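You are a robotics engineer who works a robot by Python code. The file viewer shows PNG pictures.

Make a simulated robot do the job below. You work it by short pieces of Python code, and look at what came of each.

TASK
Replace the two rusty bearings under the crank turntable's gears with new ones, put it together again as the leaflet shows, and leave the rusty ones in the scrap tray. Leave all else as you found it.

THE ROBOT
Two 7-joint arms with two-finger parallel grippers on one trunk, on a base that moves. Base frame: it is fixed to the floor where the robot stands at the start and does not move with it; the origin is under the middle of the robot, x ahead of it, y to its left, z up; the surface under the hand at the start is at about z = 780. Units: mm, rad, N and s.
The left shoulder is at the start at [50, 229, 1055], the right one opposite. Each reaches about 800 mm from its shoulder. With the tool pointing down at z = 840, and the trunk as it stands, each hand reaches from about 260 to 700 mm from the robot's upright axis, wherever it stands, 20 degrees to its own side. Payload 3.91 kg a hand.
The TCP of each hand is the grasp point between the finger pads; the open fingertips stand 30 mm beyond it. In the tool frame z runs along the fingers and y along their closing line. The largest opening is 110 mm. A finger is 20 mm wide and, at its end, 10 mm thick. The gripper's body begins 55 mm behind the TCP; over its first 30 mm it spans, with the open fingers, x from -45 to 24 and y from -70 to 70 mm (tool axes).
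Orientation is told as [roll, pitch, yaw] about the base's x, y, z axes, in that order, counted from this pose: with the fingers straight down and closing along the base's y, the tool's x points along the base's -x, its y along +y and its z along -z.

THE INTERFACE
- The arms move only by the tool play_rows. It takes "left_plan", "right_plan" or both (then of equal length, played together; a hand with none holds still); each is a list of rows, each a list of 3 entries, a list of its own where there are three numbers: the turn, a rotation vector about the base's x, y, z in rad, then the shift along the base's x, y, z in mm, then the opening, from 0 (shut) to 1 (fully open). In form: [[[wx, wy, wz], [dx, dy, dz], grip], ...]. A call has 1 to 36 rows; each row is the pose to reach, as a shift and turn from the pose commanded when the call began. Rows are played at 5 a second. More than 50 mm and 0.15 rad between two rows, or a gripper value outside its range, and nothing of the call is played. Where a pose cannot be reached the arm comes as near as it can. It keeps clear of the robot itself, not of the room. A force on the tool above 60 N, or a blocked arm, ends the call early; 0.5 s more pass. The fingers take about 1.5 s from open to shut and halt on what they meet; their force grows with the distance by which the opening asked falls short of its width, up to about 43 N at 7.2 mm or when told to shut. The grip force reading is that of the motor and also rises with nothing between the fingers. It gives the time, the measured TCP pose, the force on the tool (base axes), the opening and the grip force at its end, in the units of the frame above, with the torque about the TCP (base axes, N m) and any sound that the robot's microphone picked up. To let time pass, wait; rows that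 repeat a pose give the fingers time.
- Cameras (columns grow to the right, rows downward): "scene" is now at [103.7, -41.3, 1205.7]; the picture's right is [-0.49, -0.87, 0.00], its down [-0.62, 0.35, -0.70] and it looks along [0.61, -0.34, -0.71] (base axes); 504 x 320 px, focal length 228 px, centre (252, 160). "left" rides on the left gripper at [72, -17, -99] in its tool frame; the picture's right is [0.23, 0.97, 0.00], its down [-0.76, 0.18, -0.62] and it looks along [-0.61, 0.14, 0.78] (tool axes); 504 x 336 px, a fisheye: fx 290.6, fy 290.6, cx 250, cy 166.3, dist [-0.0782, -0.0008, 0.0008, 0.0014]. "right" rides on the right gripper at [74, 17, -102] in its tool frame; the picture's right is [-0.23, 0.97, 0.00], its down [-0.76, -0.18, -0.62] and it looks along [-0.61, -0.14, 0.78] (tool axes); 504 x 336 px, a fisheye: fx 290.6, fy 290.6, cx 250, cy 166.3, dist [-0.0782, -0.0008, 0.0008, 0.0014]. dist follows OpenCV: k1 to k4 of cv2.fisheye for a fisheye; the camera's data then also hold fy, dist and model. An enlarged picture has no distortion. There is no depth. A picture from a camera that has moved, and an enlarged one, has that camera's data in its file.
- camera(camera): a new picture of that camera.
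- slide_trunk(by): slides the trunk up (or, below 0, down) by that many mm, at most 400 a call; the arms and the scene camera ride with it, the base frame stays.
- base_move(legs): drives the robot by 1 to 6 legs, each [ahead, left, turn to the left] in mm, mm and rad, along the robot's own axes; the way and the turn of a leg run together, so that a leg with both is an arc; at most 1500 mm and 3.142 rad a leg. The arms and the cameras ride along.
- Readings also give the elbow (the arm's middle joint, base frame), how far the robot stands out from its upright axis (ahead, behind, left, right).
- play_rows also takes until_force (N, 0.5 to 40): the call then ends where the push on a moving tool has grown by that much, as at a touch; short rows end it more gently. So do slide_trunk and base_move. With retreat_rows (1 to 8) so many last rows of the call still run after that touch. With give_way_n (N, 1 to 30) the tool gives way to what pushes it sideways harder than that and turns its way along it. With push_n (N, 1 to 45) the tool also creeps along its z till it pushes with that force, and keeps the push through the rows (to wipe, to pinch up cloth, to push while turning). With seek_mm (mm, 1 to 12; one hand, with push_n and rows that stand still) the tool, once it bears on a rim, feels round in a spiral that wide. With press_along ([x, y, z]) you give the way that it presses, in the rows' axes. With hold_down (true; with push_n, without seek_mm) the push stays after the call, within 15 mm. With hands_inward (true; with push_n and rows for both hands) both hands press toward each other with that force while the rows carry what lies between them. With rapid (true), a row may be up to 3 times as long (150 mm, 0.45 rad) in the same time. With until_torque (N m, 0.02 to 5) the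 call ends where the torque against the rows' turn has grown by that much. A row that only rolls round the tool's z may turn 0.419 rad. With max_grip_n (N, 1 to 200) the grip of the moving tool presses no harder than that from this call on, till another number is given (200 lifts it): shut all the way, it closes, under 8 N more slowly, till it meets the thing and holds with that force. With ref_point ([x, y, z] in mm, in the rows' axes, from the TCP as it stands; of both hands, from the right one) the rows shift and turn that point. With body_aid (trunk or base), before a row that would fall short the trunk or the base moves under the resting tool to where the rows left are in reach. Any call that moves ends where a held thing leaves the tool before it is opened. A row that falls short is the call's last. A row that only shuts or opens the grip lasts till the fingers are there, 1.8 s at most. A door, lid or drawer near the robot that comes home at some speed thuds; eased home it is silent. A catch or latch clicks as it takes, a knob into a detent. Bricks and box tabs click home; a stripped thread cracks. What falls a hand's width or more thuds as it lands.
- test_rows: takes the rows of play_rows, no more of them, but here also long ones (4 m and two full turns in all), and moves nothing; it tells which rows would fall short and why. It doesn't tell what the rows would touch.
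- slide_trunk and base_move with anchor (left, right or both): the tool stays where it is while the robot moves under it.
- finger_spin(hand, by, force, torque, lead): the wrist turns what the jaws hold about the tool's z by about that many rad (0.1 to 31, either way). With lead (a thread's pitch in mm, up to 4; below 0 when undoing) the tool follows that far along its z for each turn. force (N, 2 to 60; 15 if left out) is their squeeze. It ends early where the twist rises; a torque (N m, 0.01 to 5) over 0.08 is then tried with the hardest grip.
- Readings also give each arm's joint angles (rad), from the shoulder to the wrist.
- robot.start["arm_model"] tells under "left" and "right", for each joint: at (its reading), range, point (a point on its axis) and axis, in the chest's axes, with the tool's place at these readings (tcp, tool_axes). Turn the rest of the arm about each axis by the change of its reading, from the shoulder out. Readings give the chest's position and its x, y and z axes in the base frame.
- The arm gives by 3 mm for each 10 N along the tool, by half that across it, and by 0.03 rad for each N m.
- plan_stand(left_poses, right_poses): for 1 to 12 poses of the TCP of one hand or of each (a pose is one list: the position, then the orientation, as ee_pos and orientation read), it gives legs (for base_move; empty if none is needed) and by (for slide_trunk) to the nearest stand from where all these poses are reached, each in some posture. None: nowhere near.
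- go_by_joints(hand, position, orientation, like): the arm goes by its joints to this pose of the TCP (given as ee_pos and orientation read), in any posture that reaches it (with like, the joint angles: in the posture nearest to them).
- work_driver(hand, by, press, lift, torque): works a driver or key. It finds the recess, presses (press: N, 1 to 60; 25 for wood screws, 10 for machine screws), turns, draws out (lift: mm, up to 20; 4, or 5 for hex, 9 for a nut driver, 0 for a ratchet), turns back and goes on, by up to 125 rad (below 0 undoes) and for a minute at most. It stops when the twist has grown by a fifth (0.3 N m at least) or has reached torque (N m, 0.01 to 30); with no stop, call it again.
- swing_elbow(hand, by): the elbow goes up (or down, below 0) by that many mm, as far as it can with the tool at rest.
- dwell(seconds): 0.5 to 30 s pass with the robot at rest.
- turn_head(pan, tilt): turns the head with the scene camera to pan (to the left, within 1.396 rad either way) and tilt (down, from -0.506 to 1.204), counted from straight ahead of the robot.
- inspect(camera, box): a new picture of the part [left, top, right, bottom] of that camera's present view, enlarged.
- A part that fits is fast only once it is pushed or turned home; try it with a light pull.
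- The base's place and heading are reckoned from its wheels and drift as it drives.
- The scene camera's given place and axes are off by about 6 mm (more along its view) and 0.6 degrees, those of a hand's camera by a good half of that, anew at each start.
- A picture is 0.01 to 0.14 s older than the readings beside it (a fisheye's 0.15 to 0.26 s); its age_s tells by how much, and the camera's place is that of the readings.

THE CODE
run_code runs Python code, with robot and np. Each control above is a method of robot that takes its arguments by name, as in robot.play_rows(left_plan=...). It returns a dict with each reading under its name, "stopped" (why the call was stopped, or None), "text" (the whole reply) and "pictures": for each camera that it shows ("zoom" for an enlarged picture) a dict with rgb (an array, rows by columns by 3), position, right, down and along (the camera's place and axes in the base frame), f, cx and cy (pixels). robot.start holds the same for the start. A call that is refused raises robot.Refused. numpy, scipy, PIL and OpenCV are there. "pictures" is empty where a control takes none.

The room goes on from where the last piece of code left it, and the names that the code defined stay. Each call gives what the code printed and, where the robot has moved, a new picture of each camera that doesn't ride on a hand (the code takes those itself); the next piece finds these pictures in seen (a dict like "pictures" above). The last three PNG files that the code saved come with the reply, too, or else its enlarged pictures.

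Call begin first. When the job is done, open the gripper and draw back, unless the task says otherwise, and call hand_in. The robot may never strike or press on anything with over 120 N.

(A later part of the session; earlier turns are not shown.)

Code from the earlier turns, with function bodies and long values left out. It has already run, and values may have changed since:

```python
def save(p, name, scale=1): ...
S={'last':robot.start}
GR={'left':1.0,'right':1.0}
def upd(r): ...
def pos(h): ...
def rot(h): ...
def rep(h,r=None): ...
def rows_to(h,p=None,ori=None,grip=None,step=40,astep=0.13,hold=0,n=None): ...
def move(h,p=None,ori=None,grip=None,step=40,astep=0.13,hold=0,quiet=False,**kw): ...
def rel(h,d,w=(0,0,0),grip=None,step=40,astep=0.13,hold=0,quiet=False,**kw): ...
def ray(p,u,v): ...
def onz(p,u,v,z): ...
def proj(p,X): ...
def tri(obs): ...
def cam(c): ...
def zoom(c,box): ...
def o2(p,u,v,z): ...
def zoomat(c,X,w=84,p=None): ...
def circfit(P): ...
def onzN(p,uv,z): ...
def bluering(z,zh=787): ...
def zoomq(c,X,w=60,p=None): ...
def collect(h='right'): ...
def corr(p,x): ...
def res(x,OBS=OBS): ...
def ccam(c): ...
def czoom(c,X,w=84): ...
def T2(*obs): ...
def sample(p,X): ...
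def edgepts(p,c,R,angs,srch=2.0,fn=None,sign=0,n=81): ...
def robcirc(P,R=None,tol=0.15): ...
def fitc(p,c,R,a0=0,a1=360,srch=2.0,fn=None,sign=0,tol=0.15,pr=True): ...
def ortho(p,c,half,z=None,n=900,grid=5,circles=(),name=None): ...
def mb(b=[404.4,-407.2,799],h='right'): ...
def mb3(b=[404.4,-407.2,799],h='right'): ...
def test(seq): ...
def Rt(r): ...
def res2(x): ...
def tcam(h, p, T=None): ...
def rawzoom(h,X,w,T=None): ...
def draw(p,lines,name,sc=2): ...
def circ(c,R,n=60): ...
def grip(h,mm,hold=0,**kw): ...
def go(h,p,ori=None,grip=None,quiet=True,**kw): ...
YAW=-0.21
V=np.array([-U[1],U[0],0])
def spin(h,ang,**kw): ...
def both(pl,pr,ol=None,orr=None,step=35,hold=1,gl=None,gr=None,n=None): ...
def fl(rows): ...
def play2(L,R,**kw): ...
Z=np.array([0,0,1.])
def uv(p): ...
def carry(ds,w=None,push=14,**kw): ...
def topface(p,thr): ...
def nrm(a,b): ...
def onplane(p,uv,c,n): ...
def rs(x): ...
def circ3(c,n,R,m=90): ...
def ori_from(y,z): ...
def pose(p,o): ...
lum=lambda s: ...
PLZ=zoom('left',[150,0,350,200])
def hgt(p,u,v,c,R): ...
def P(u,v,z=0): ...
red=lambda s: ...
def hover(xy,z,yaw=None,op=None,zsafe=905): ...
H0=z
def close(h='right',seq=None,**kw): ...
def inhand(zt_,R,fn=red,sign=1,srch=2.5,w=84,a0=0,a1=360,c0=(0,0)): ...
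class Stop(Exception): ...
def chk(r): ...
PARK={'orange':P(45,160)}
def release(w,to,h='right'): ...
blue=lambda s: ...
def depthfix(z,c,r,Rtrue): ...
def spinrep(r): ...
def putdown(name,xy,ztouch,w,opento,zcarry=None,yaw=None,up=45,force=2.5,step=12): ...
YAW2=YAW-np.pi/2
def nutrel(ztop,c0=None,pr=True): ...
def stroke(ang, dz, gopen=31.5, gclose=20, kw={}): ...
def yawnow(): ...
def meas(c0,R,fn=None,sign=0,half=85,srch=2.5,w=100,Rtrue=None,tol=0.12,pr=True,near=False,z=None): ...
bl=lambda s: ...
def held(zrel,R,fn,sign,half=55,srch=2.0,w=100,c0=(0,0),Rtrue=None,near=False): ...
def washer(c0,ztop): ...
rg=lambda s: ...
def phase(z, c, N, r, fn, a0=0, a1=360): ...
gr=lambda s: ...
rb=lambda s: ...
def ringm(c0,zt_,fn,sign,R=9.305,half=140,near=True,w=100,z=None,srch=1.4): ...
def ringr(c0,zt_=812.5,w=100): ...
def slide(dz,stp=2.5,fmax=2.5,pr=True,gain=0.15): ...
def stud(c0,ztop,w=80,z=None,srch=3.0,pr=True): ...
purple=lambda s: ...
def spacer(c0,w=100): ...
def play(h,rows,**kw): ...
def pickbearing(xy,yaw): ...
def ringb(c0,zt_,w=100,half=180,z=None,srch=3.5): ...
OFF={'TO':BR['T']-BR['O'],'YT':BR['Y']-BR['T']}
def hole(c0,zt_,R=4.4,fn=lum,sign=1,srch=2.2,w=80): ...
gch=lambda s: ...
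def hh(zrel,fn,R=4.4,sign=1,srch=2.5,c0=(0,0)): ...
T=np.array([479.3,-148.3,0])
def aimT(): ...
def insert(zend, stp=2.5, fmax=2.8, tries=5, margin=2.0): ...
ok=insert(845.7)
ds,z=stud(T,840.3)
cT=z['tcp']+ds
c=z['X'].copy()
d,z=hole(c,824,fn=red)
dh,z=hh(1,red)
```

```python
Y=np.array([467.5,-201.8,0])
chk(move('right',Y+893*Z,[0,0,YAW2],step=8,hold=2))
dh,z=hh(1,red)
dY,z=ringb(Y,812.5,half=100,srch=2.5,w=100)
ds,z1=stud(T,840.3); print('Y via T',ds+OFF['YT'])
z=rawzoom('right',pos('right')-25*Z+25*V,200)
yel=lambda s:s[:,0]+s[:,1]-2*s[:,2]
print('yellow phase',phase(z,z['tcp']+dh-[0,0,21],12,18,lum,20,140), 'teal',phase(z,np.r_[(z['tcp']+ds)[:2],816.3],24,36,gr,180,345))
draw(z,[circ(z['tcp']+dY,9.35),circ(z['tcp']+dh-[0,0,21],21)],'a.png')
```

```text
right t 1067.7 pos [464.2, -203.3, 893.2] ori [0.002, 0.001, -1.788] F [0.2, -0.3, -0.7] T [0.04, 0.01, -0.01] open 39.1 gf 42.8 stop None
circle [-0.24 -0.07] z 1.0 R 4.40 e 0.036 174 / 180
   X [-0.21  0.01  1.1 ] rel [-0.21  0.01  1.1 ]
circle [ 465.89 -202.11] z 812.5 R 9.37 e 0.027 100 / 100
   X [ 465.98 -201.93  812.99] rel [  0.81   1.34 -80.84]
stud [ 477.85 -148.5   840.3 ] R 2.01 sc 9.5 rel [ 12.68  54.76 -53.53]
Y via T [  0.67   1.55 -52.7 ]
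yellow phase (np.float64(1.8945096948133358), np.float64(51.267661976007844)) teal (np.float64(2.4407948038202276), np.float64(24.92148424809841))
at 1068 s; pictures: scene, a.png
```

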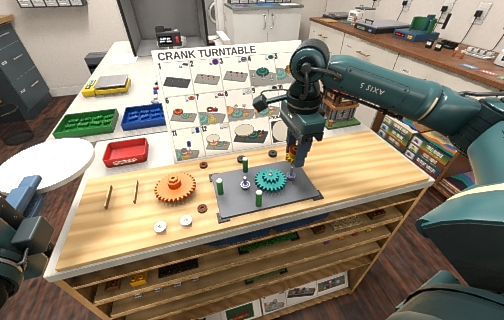

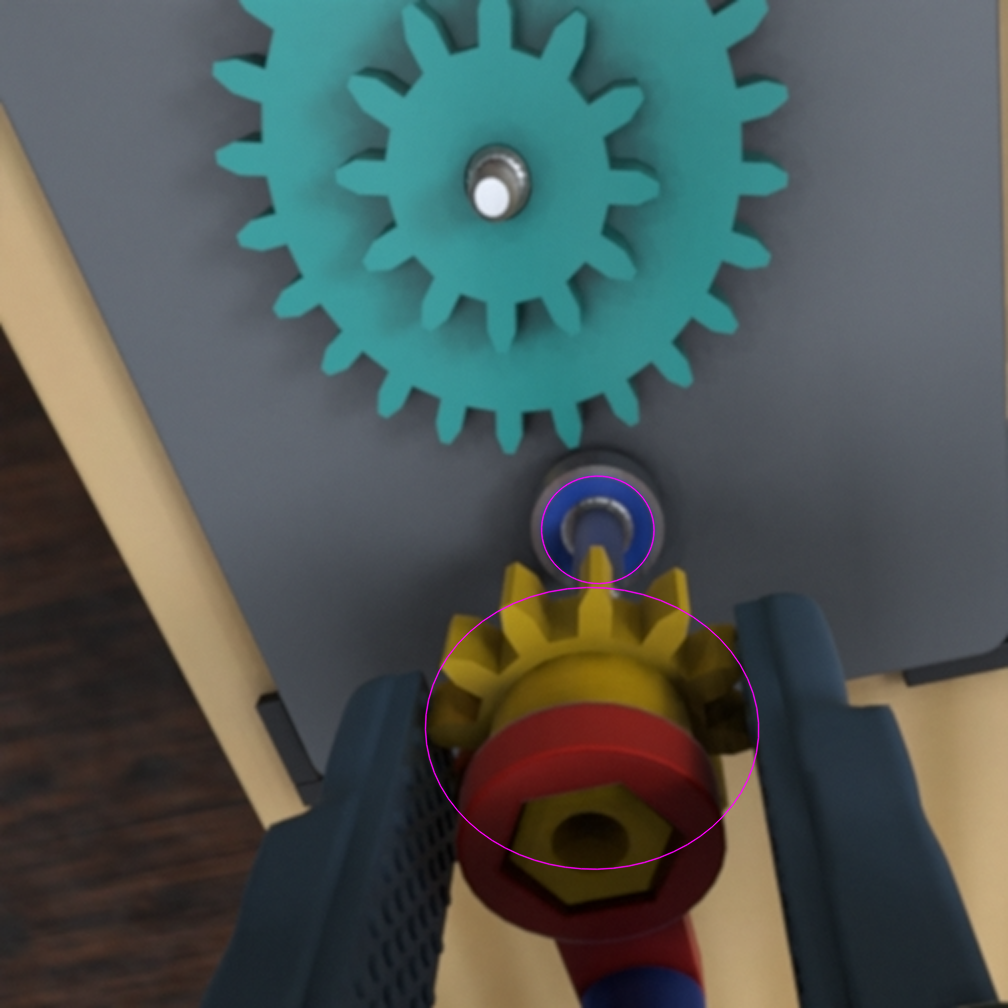

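```python
e=dY-dh
rel('right',(e[0],e[1],-8),(0,0,0.008),step=3,hold=2)
ds,z1=stud(T,840.3); e=ds+OFF['YT']-dh; print(e)
if np.linalg.norm(e[:2])>0.9: rel('right',(0.7*e[0],0.7*e[1],0),hold=2)
ok=insert(836.0,stp=2.8)
if ok: r=rel('right',(0,0,-6),step=0.6,until_force=6)
save(zoomat('scene',Y+820*Z,84),'b.png',2)
save(rawzoom('right',Y+822*Z,200),'a.png',2)
```

```text
right t 1069.1 pos [466.2, -201.5, 886.4] ori [0.001, 0.001, -1.779] F [0.1, -0.2, -0.7] T [0.02, 0.06, -0.01] open 39.1 gf 42.5 stop None
stud [ 477.78 -148.02  840.3 ] R 2.02 sc 8.2 rel [ 11.84  53.53 -46.09]
[  0.05   0.31 -46.36]
883.4 [468.0, -202.0, 882.9] [-0.17 -0.06 -0.07] [0.01, 0.0, 0.0]
880.5 [467.0, -201.6, 880.2] [ 0.38  0.22 -0.36] [0.03, 0.0, -0.01]
877.3 [467.7, -202.4, 876.3] [-0.14 -0.05 -0.06] [0.0, 0.01, 0.01]
874.3 [467.6, -200.9, 873.9] [-0.32  0.22 -0.2 ] [0.02, 0.01, -0.01]
871.8 [465.7, -202.7, 872.5] [ 0.08  0.09 -0.06] [0.01, 0.02, -0.01]
869.1 [465.8, -201.7, 869.3] [ 0.17  0.11 -0.3 ] [0.02, -0.01, -0.01]
866.2 [466.9, -201.7, 866.0] [ 0.2   0.32 -0.22] [-0.01, -0.02, 0.03]
863.1 [466.8, -201.9, 862.4] [ 0.43 -0.06  0.14] [0.03, -0.03, 0.06]
860.5 [466.1, -202.2, 860.9] [ 0.39 -0.03 -0.35] [-0.02, -0.01, -0.02]
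857.8 [467.7, -201.8, 858.0] [ 0.36 -0.48 -0.24] [0.0, -0.01, 0.03]
855.4 [466.7, -202.5, 856.5] [-0.03 -0.06 -0.39] [0.0, 0.0, -0.01]
852.2 [466.6, -203.1, 851.2] [ 0.16  0.38 -0.46] [0.01, 0.03, -0.04]
849.5 [467.3, -203.2, 849.8] [-0.13  0.08 -0.57] [0.02, -0.03, -0.03]
846.8 [466.0, -201.4, 846.9] [-0.48  0.   -0.17] [-0.02, 0.01, -0.02]
843.7 [466.9, -201.1, 843.2] [ 0.54 -0.08 -0.55] [0.01, 0.02, -0.03]
841.4 [466.0, -203.2, 842.5] [ 0.01  0.1  -0.49] [0.02, 0.02, -0.03]
838.3 [467.7, -203.0, 837.5] [ 0.63  1.09 -0.07] [0.01, -0.02, -0.01]
right t 1093.8 pos [467.6, -203.1, 835.6] ori [0.001, 0.001, -1.779] F [-0.6, -0.5, 1.1] T [-0.02, 0.02, -0.02] open 39.1 gf 42.5 stop stopped in row 10 (right hand): the force on the tool changed by as much as was asked; the commanded pose now lies on the row's line, as far along as the tool got
at 1094 s; pictures: scene, b.png, a.png
```

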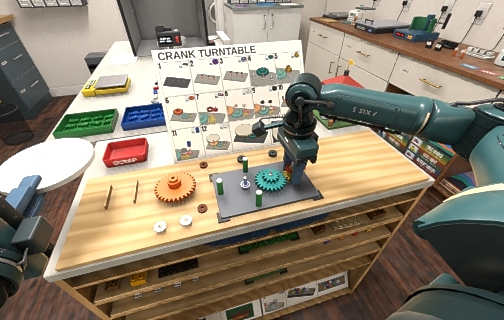

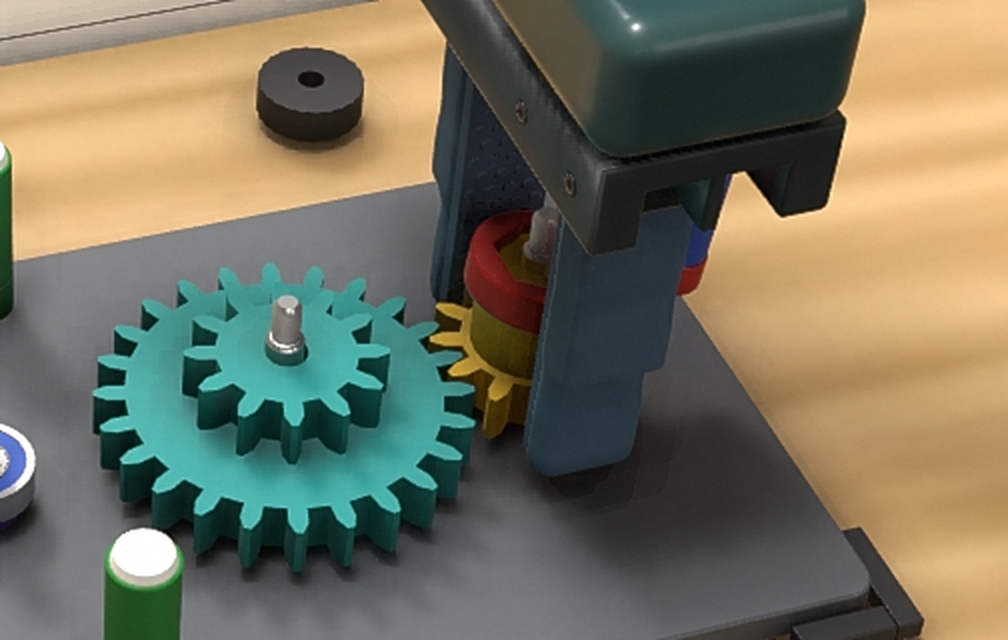

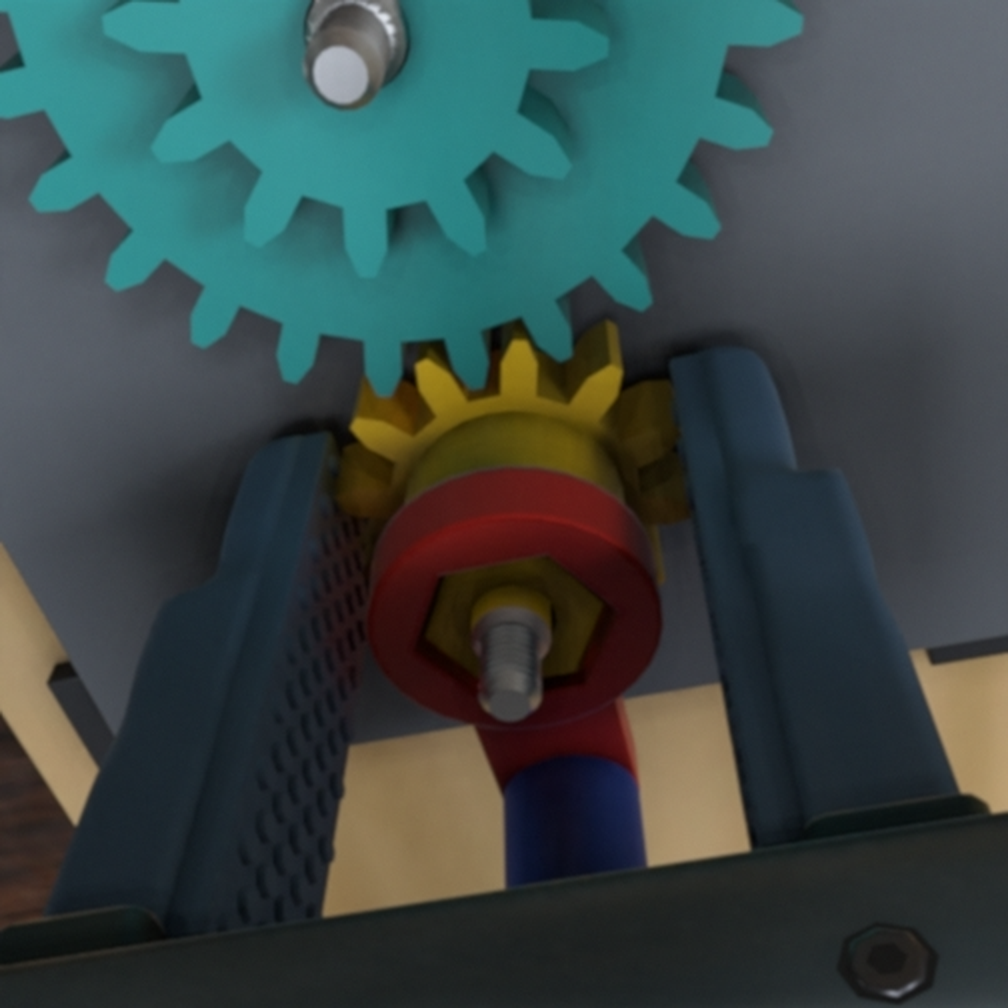

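```python
release(40,52); rel('right',(0,0,70),step=6,hold=1,quiet=True)
go('right',[470,-120,1000],[0,0,YAW]); 
print(S['last']['left_joint angles'])
zl=Rt(rot('left'))[:,2]
for sgn in (1,-1):
    print(sgn,robot.test_rows(left_plan=fl([[sgn*zl*1.5,(0,0,10),0],[sgn*zl*3.1,(0,0,20),0]]))['text'])
```

```text
right t 1095.5 pos [467.7, -203.0, 835.6] ori [0.0, 0.001, -1.779] F [0.1, 0.1, -0.1] T [-0.04, -0.03, 0.0] open 51.8 gf 0.1 stop None
[1.74, 0.895, -2.192, 2.447, -0.401, -1.391, 0.4]
1 every row is in reach
-1 every row is in reach
at 1102 s; pictures: scene
```

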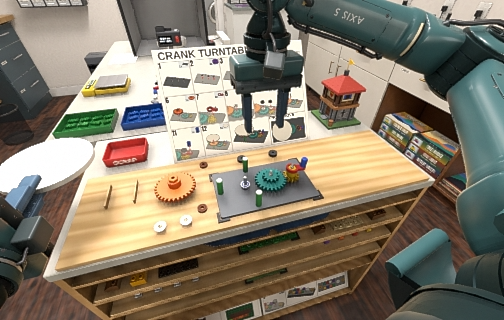

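```python
chk(rel('left',(0,0,-20),zl*np.pi,astep=0.1,hold=2))
Rl=Rt(rot('left')); pc=pos('left')+76*Rl[:,2]; print(pc,Rl)
go('right',[535,130,1020],[0,0,0.45]); rep('right')
upd(robot.dwell(seconds=0.5))
PH=rawzoom('right',pc+5*Z,190); save(PH,'a.png',2)
PH2=rawzoom('right',pc+5*Z,60); save(PH2,'b.png',2)
PHpose=(pos('left'),rot('left'))
```

```text
left t 1109.3 pos [498.5, 260.7, 931.8] ori [-1.579, 0.001, 1.362] F [0.5, -0.4, -1.0] T [-0.02, 0.06, -0.03] open 9.2 gf 43.1 stop None
[572.85 244.95 932.42] [[-0.21  0.01  0.98]
 [-0.98 -0.   -0.21]
 [ 0.   -1.    0.01]]
right t 1112.0 pos [535.9, 132.1, 1020.7] ori [0.004, 0.003, 0.45] F [0.4, -0.2, 0.4] T [0.03, 0.02, 0.0] open 51.8 gf 0.1 stop None
at 1112 s; pictures: scene, a.png, b.png
```

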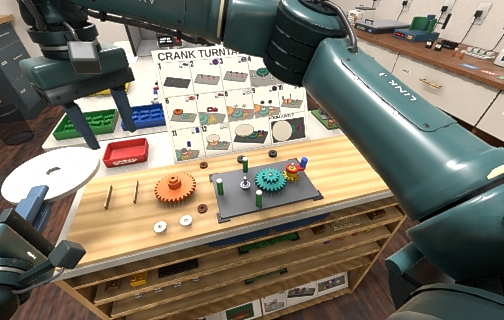

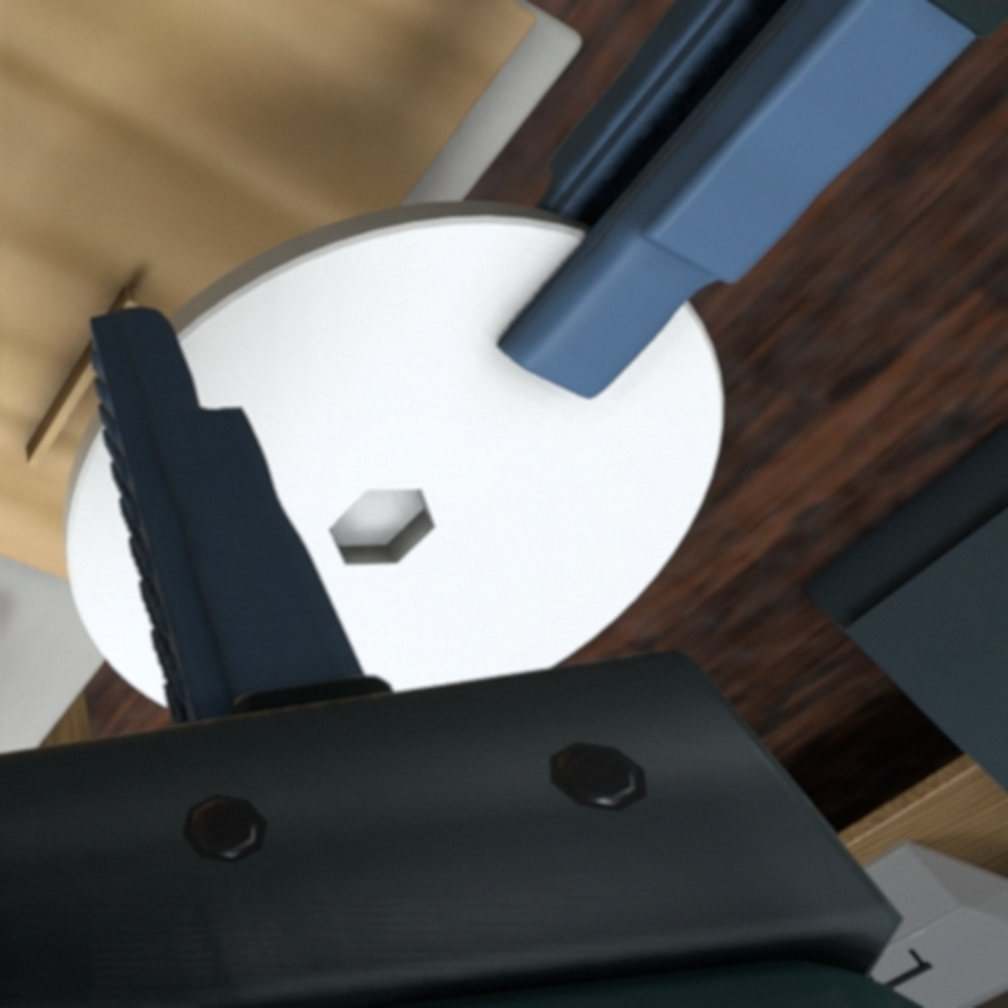

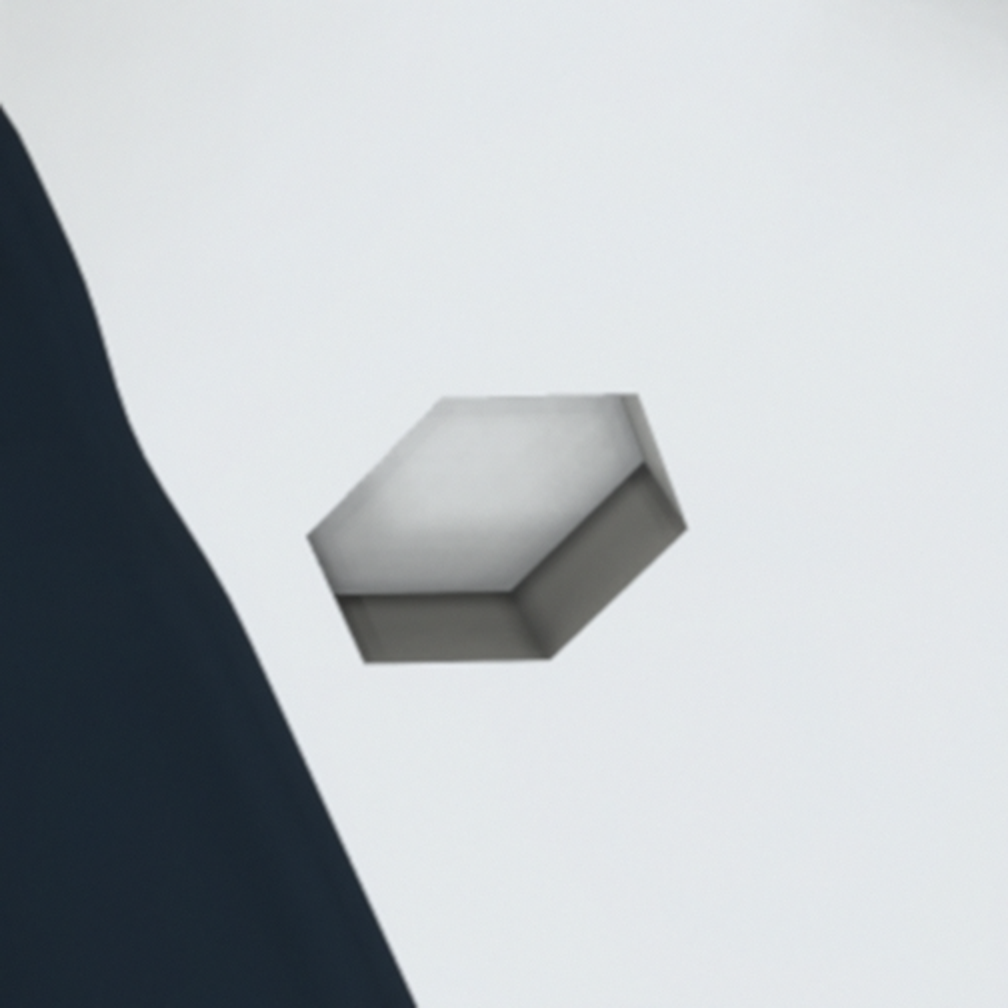

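```python
pts=np.array([[442,398],[637,393],[688,527],[551,659],[365,663],[306,536]],float)
Rl=Rt(PHpose[1]); nl=-Rl[:,1]; c0=PHpose[0]+76*Rl[:,2]+5*nl
X=onplane(PH2,(pts+0.5)/2-0.5,c0,nl); cen=X.mean(0)
Xt=(X-PHpose[0])@Rl; ct=Xt.mean(0); print('socket centre in left tool',ct)
a=np.degrees(np.arctan2(Xt[:,0]-ct[0],Xt[:,2]-ct[2])); print(a, a%60, np.linalg.norm(Xt-ct,axis=1))
# depth of the socket
print('depth',[(dd,onplane(PH2,np.array([[512,591]])/2,c0-dd*nl,nl)[0]-X[3]) for dd in (5,6,7,8)])
# orange hex in the first pictures
ph=np.array([[474,372],[703,430],[749,634],[581,768],[370,714],[304,520]],float)
Xo=onzN(H0,(ph+0.5)/2-0.5,849); co=Xo.mean(0); ao=np.degrees(np.arctan2(Xo[:,1]-co[1],Xo[:,0]-co[0])); print(ao%60,np.linalg.norm(Xo-co,axis=1),np.degrees(-0.206)%60)
go('right',[470,-60,1000],[0,0,YAW])
chk(rel('left',(0,0,20),-zl*np.pi,astep=0.1,hold=2))
z=zoom('left',[150,0,350,200]); print(np.abs(z['rgb'].astype(float)-PLZ['rgb'])[20:420,240:360].mean()); save(z,'a.png',2)
```

```text
socket centre in left tool [-2.09 -5.   76.29]
[ 124.23 -176.22 -116.34  -56.01    3.88   63.86] [4.23 3.78 3.66 3.99 3.88 3.86] [11.93 12.03 11.96 12.02 12.03 12.02]
depth [(5, array([-1.31, -1.56, -5.01])), (6, array([-0.67, -0.85, -6.  ])), (7, array([-0.03, -0.14, -7.  ])), (8, array([ 0.61,  0.57, -8.  ]))]
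[47.77 48.55 48.54 47.47 48.49 48.74] [11.47 11.76 11.55 11.57 11.58 11.63] 48.19706942030504
left t 1121.9 pos [500.0, 260.1, 953.4] ori [1.575, -0.003, -1.78] F [-0.2, 0.3, 0.0] T [0.0, 0.06, -0.02] open 9.2 gf 43.4 stop None
14.255222222222223
at 1122 s; pictures: scene, a.png
```

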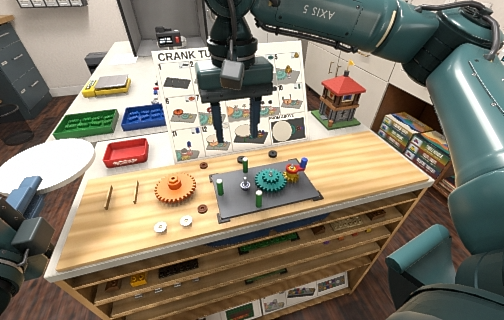

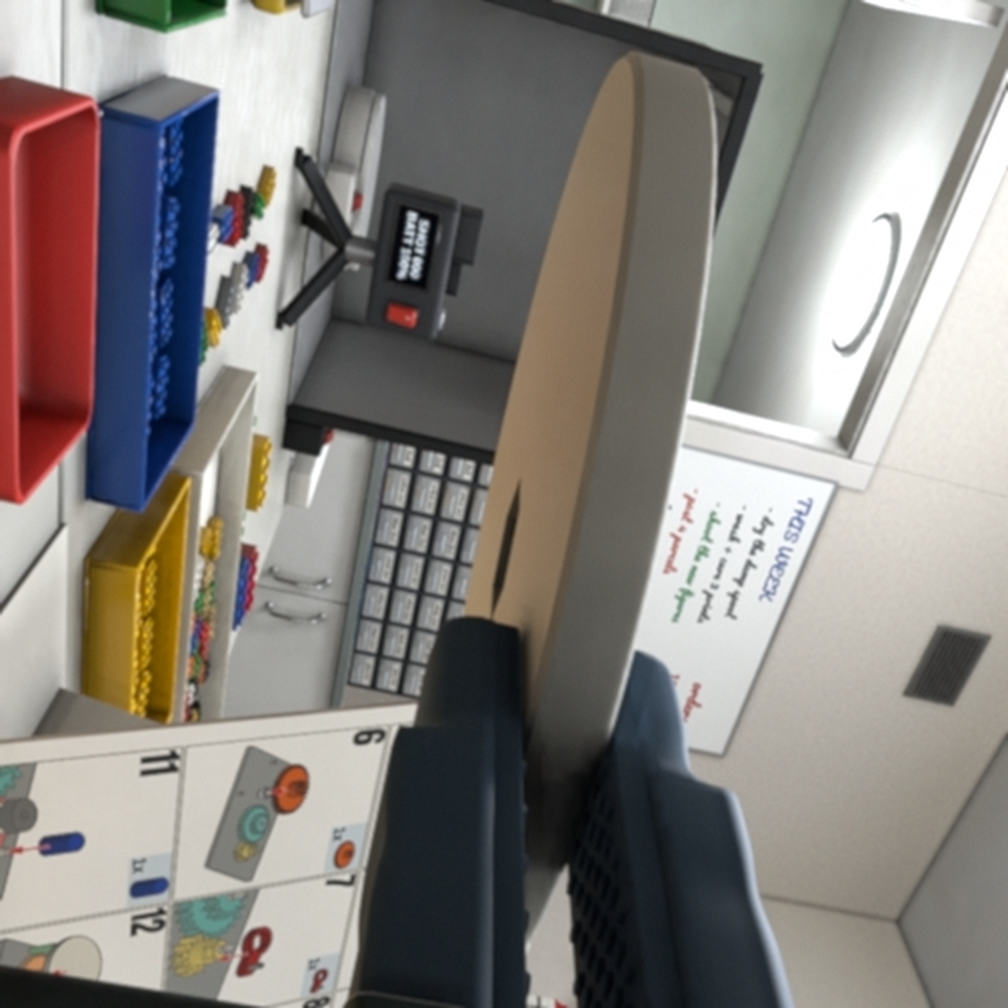

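```python
hover(PARK['orange'],878,yaw=YAW,op=44,zsafe=900)
d,z=hole(PARK['orange'],837.3,fn=red,srch=3); c=z['X'].copy()
rel('right',(d[0],d[1],849-z['tcp'][2]),step=4,hold=2,until_force=3)
d,z=hole(c,837.3,fn=red)
rel('right',(d[0],d[1],0),hold=1,quiet=True)
r=rel('right',(0,0,-7),step=0.6,until_force=2.5)
rel('right',(0,0,0.8),hold=1,quiet=True)
close(seq=[38,33,29,25])
dh,z=hh(-7,red,R=4.42)
chk(rel('right',(0,0,5),step=1,hold=2,quiet=True))
chk(rel('right',(0,0,62),step=2.5,hold=2)); dh,z=hh(-7,red,R=4.42); draw(z,[circ(z['c'],z['r'])],'a.png')
```

```text
right t 1125.5 pos [570.5, 62.8, 878.3] ori [-0.001, -0.002, -0.212] F [-0.5, 0.0, 0.1] T [-0.02, 0.05, 0.03] open 43.5 gf 0.1 stop None
circle [568.59  61.15] z 837.3 R 4.42 e 0.020 180 / 180
   X [568.59  61.15 837.3 ] rel [ -2.77  -1.77 -41.32]
right t 1127.6 pos [567.1, 59.5, 848.8] ori [-0.001, -0.002, -0.212] F [-0.2, 1.0, 0.2] T [-0.04, 0.03, -0.01] open 43.5 gf 0.0 stop None
circle [568.84  60.17] z 837.3 R 4.47 e 0.022 180 / 180
   X [568.84  60.17 837.3 ] rel [  0.27   0.04 -11.67]
right t 1130.8 pos [568.1, 61.5, 843.6] ori [-0.001, -0.001, -0.212] F [-0.2, 0.4, 0.0] T [0.04, 0.04, -0.02] open 43.5 gf 0.1 stop stopped in row 11 (right hand): the force on the tool changed by as much as was asked; the commanded pose now lies on the row's line, as far along as the tool got
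right t 1133.1 pos [568.4, 58.9, 844.8] ori [-0.001, -0.002, -0.212] F [0.3, -0.2, 0.4] T [0.0, 0.02, -0.01] open 29.0 gf 43.1 stop None
   mean [-0.09, -0.09, 0.18]
circle [-0.38 -0.23] z -7.0 R 4.43 e 0.023 180 / 180
   X [-0.58 -0.13 -6.69] rel [-0.58 -0.13 -6.69]
right t 1140.1 pos [567.7, 59.7, 912.1] ori [-0.001, -0.001, -0.212] F [-0.7, -0.3, -0.7] T [-0.04, 0.03, -0.03] open 29.0 gf 42.5 stop None
circle [-0.39 -0.23] z -7.0 R 4.43 e 0.019 180 / 180
   X [-0.53 -0.16 -6.79] rel [-0.53 -0.16 -6.79]
at 1140 s; pictures: scene, a.png
```

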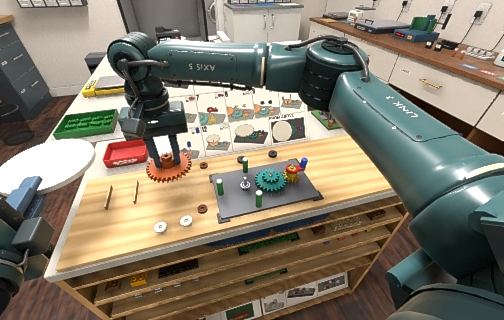

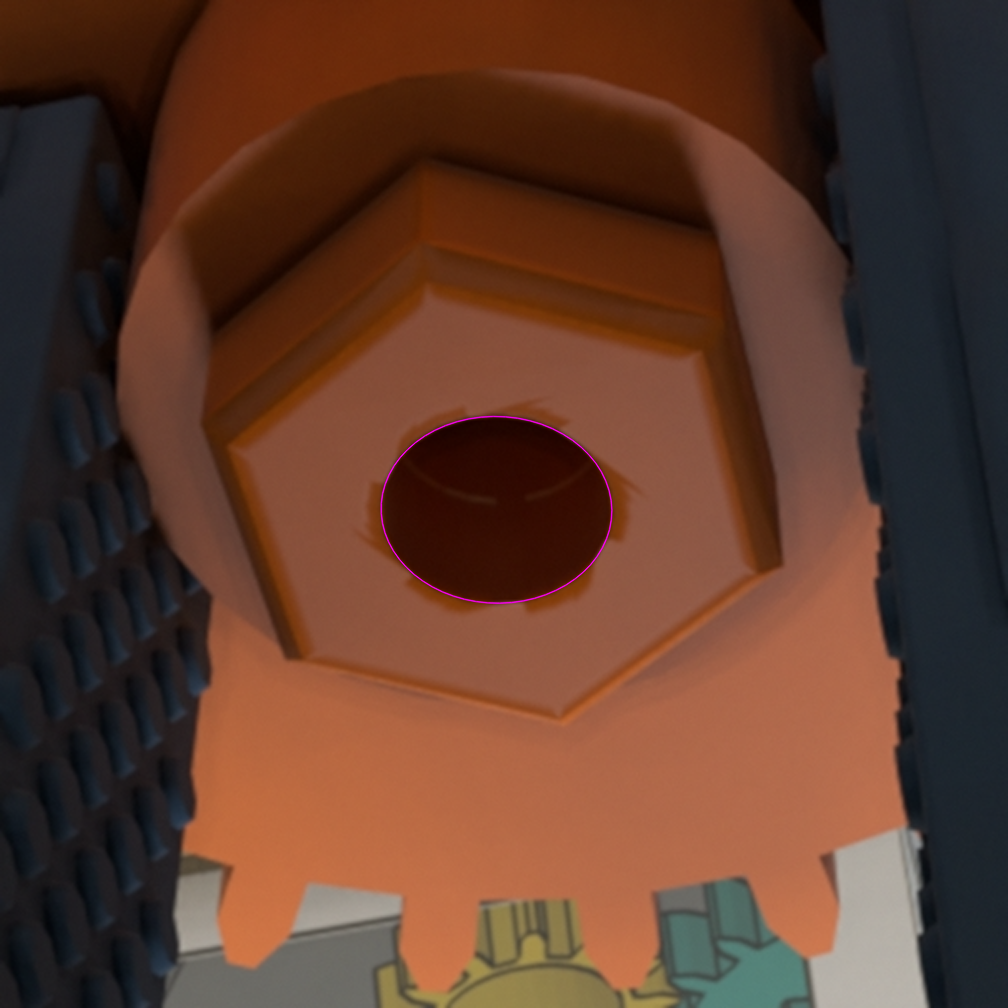

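```python
Oc=np.array([492.7,-85.7,0])
chk(move('right',Oc+912*Z,[0,0,YAW],step=8,hold=2))
chk(rel('right',(0,0,-21),step=3,hold=2,until_force=4))
dh,z=hh(-7,red,R=4.42)
ds,z1=stud(T,840.3); e=ds-OFF['TO']-dh; print('err',e)
z=rawzoom('right',pos('right')-30*Z-15*V,230)
print('orange phase',phase(z,z['tcp']+dh-[0,0,23],30,45,red,80,260),'small',phase(z,np.r_[(z['tcp']+ds)[:2],827.3],12,18,gr,150,275),'big',phase(z,np.r_[(z['tcp']+ds)[:2],816.3],24,36,gr,150,300))
draw(z,[circ(z['tcp']+ds,2),circ(z['tcp']+dh-[0,0,23],48)],'a.png')
```

```text
right t 1144.9 pos [493.3, -84.5, 911.7] ori [0.001, 0.001, -0.206] F [-0.7, 1.0, -0.2] T [-0.01, -0.01, -0.01] open 29.0 gf 43.0 stop None
right t 1146.9 pos [492.7, -85.1, 890.9] ori [0.002, 0.001, -0.206] F [0.1, -0.2, -0.7] T [0.0, -0.02, 0.01] open 29.0 gf 43.5 stop None
circle [-0.41 -0.2 ] z -7.0 R 4.45 e 0.040 115 / 180
   X [-0.95  0.06 -6.18] rel [-0.95  0.06 -6.18]
stud [ 479.65 -149.11  840.3 ] R 2.01 sc 18.5 rel [-14.49 -64.28 -51.33]
err [ -0.31  -1.56 -45.06]
orange phase (np.float64(6.367627250183331), np.float64(24.820387840327417)) small (np.float64(2.4911952169256995), np.float64(10.660195865360611)) big (np.float64(2.5077456751352063), np.float64(21.296257173580813))
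at 1147 s; pictures: scene, a.png
```

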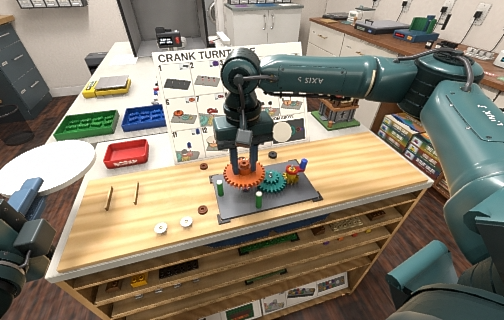

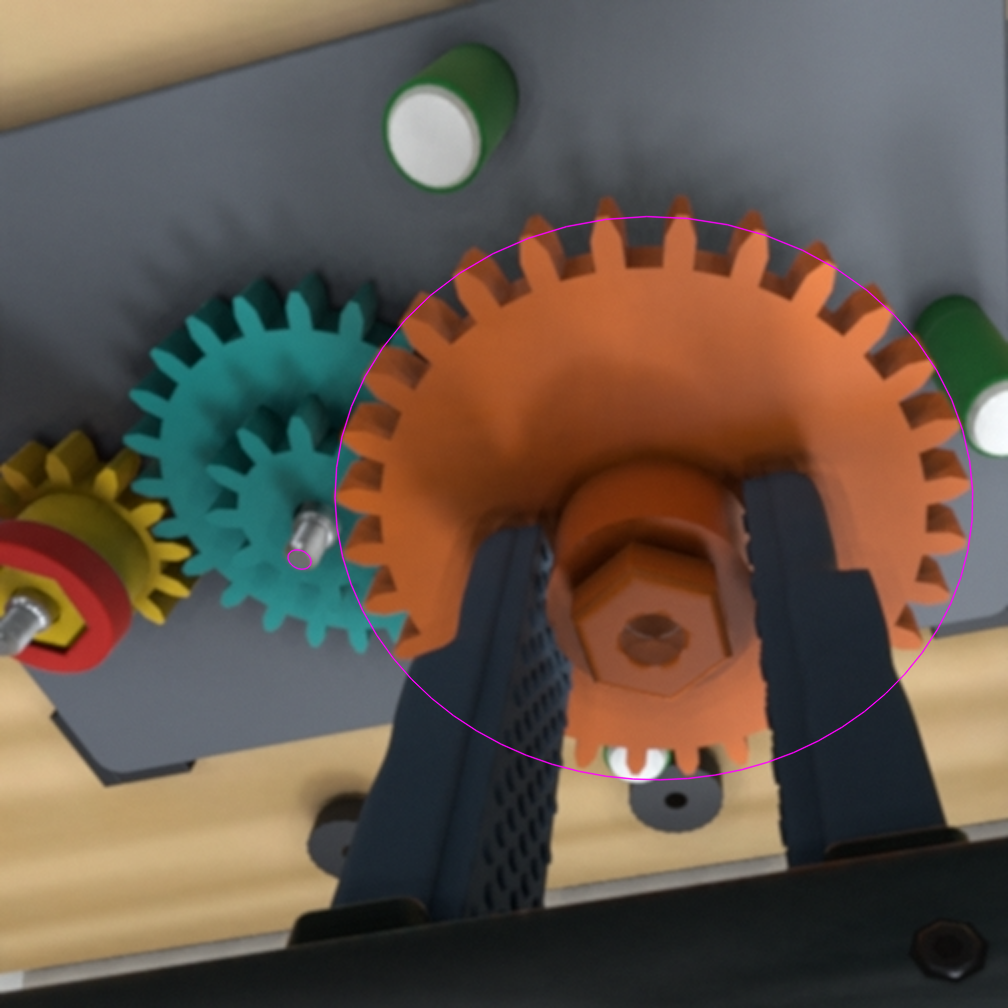

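```python
print(pos('right'),rot('right'),GR,OFF)
```

```text
[492.7 -85.1 890.9] Rotation.from_matrix(array([[ 0.98,  0.2 ,  0.  ],
                            [-0.2 ,  0.98, -0.  ],
                            [-0.  ,  0.  ,  1.  ]])) {'left': 0.0, 'right': 0.0} {'TO': array([-13.24, -62.79,  -0.1 ]), 'YT': array([-12.  , -53.21,   0.83])}
at 1147 s; pictures: none, as the robot has not moved
```

```python
rel('right',(-0.5,-1.3,0),hold=2)
ds,z=stud(T,840.3)
print(dh)
e=ds-OFF['TO']-dh; print('err',e)
save(z,'a.png',2)
p=cam('right'); save(p,'b.png',2)
```

```text
right t 1147.6 pos [492.6, -87.4, 892.6] ori [0.001, 0.001, -0.206] F [-0.1, -0.4, -0.5] T [-0.01, 0.02, 0.02] open 29.0 gf 42.7 stop None
stud [ 480.23 -150.45  840.3 ] R 2.04 sc 18.5 rel [-13.5  -63.77 -52.09]
[-0.95  0.06 -6.18]
err [  0.68  -1.04 -45.82]
at 1148 s; pictures: scene, a.png, b.png
```

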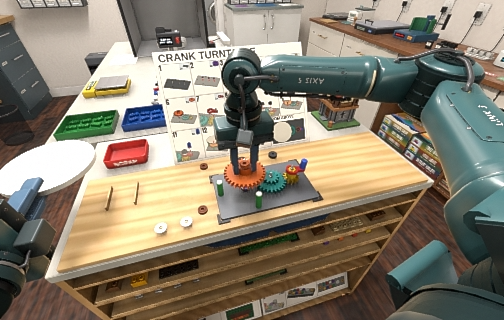

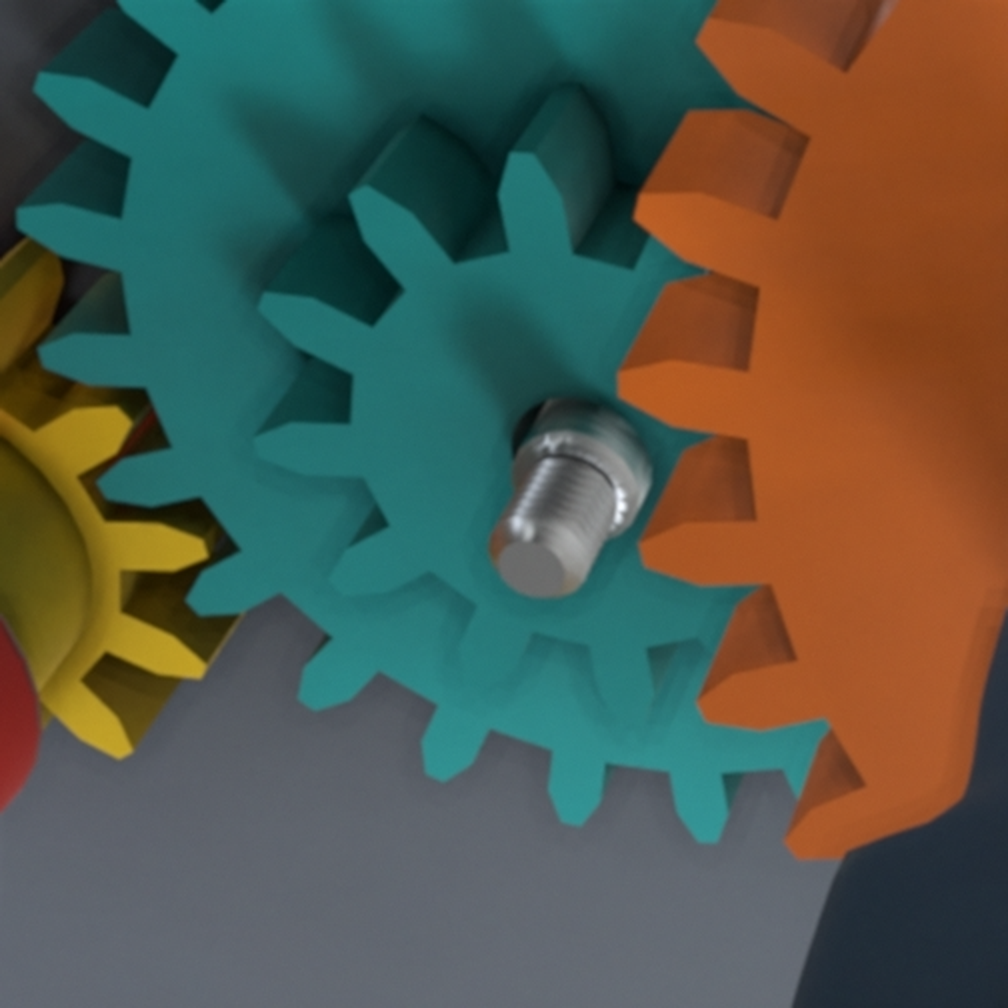

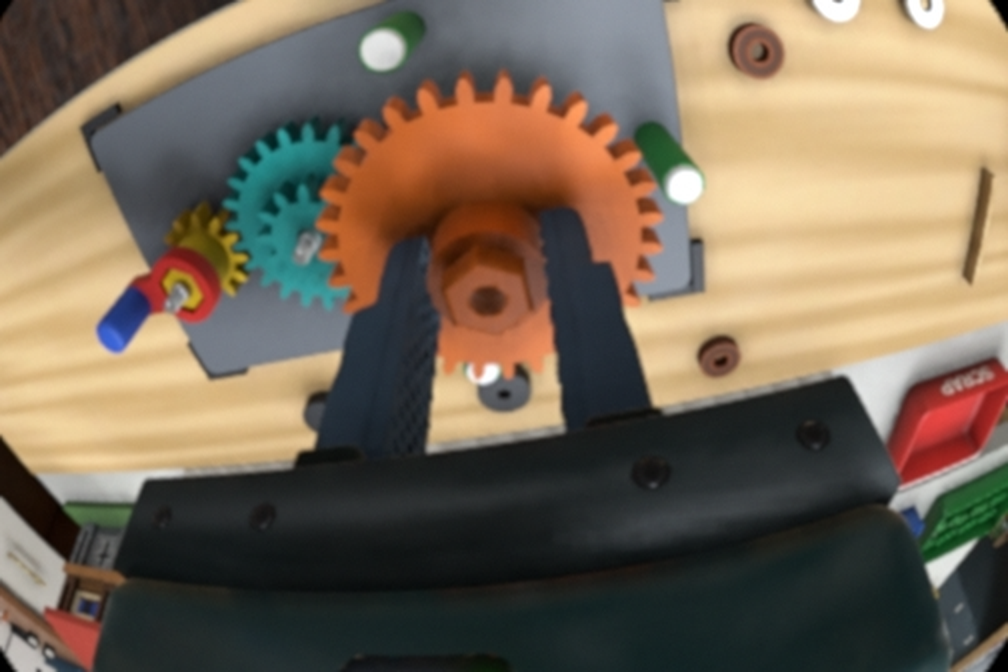

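```python
ok=insert(868.0); print(ok)
p=cam('right'); save(p,'b.png',2)
z=rawzoom('right',np.r_[T[:2]+[3,15],827],80); save(z,'a.png',2)
```

```text
889.6 [492.6, -86.4, 888.5] [ 0.26  0.   -0.53] [0.01, 0.01, -0.01]
886.5 [492.7, -86.3, 885.2] [-0.3  -0.03 -0.65] [0.0, 0.0, -0.01]
883.9 [491.6, -87.3, 883.7] [-0.01 -0.04 -0.58] [-0.02, -0.01, 0.0]
881.4 [492.6, -86.8, 881.4] [ 0.15  0.07 -0.54] [0.01, -0.02, 0.04]
878.9 [492.8, -87.1, 878.9] [ 0.74 -0.06 -0.94] [-0.02, -0.02, 0.01]
876.2 [492.4, -87.1, 875.8] [ 0.36 -0.51 -0.44] [-0.03, -0.01, 0.01]
873.5 [493.0, -86.3, 872.8] [ 0.61 -0.44 -0.75] [0.0, -0.02, 0.0]
871.1 [493.4, -87.1, 871.4] [ 0.22  0.27 -0.7 ] [-0.03, -0.02, 0.0]
869.9 [492.4, -87.0, 869.8] [ 1.81 -1.32 -0.15] [-0.06, -0.08, 0.01]
True
at 1159 s; pictures: scene, b.png, a.png
```

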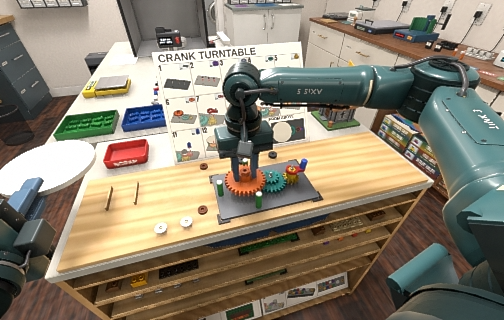

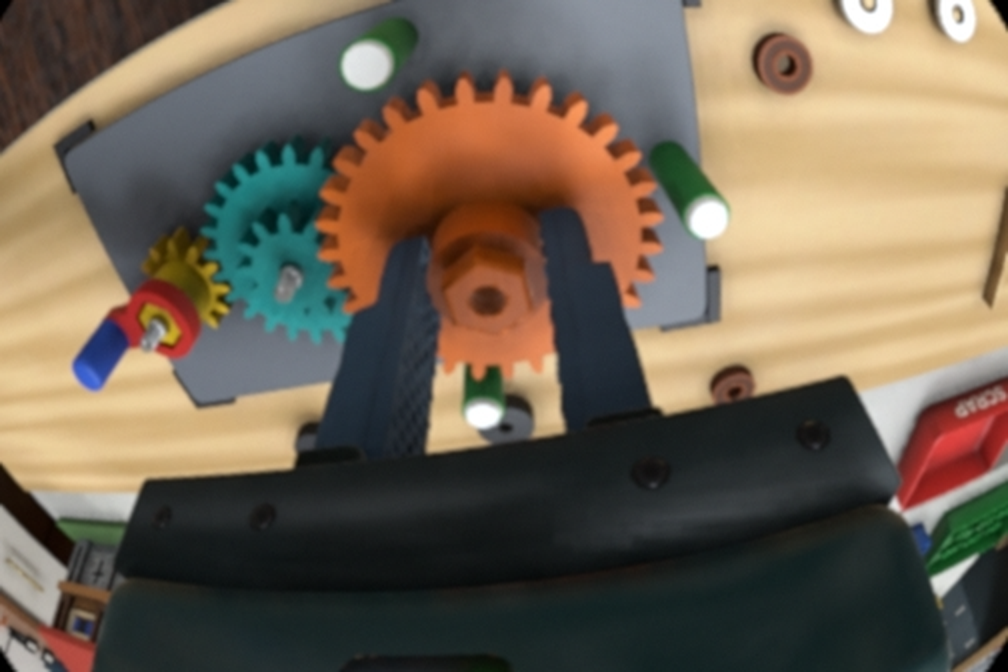

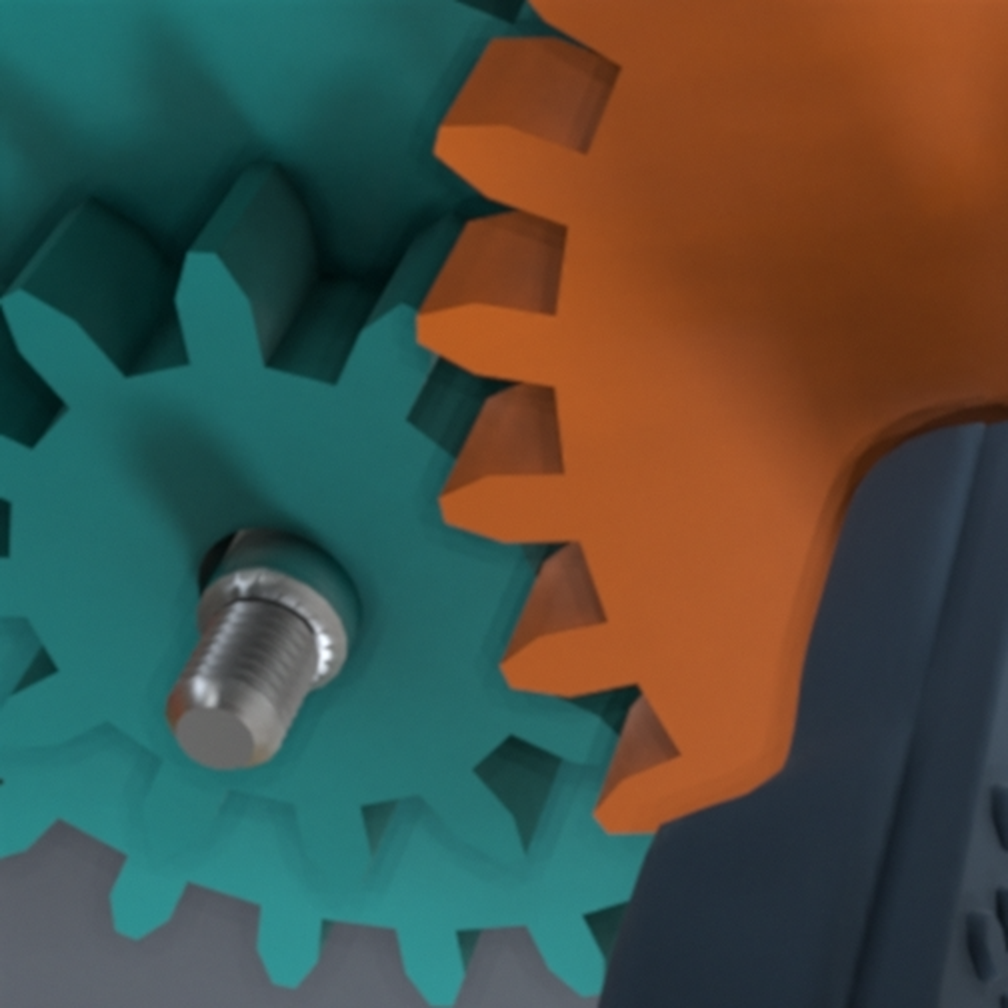

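```python
rel('right',(0.3,-0.2,0),hold=2)
ok=insert(857.0,stp=2.0); print(ok)
p=cam('right'); save(p,'b.png',2)
z=rawzoom('right',np.r_[T[:2]+[3,15],827],80); save(z,'a.png',2)
```

```text
right t 1159.8 pos [492.5, -87.1, 869.5] ori [0.001, 0.001, -0.206] F [1.1, -1.0, 0.2] T [-0.01, -0.06, -0.01] open 29.0 gf 43.0 stop None
867.8 [492.6, -87.2, 868.4] [-0.21  0.2  -0.78] [-0.03, 0.0, 0.04]
865.8 [493.0, -86.3, 866.0] [ 0.11  0.22 -0.36] [0.0, 0.01, -0.03]
863.9 [492.5, -86.8, 864.2] [-0.14  0.31 -0.8 ] [0.01, 0.01, 0.01]
862.2 [493.0, -87.1, 862.9] [ 2.19 -0.73 -0.06] [-0.02, -0.07, 0.0]
860.0 [492.4, -87.3, 859.5] [ 0.54 -0.08 -0.85] [0.03, -0.01, -0.02]
858.9 [491.5, -86.4, 858.7] [ 0.06 -0.36 -1.01] [-0.01, 0.03, -0.03]
True
at 1167 s; pictures: scene, b.png, a.png
```

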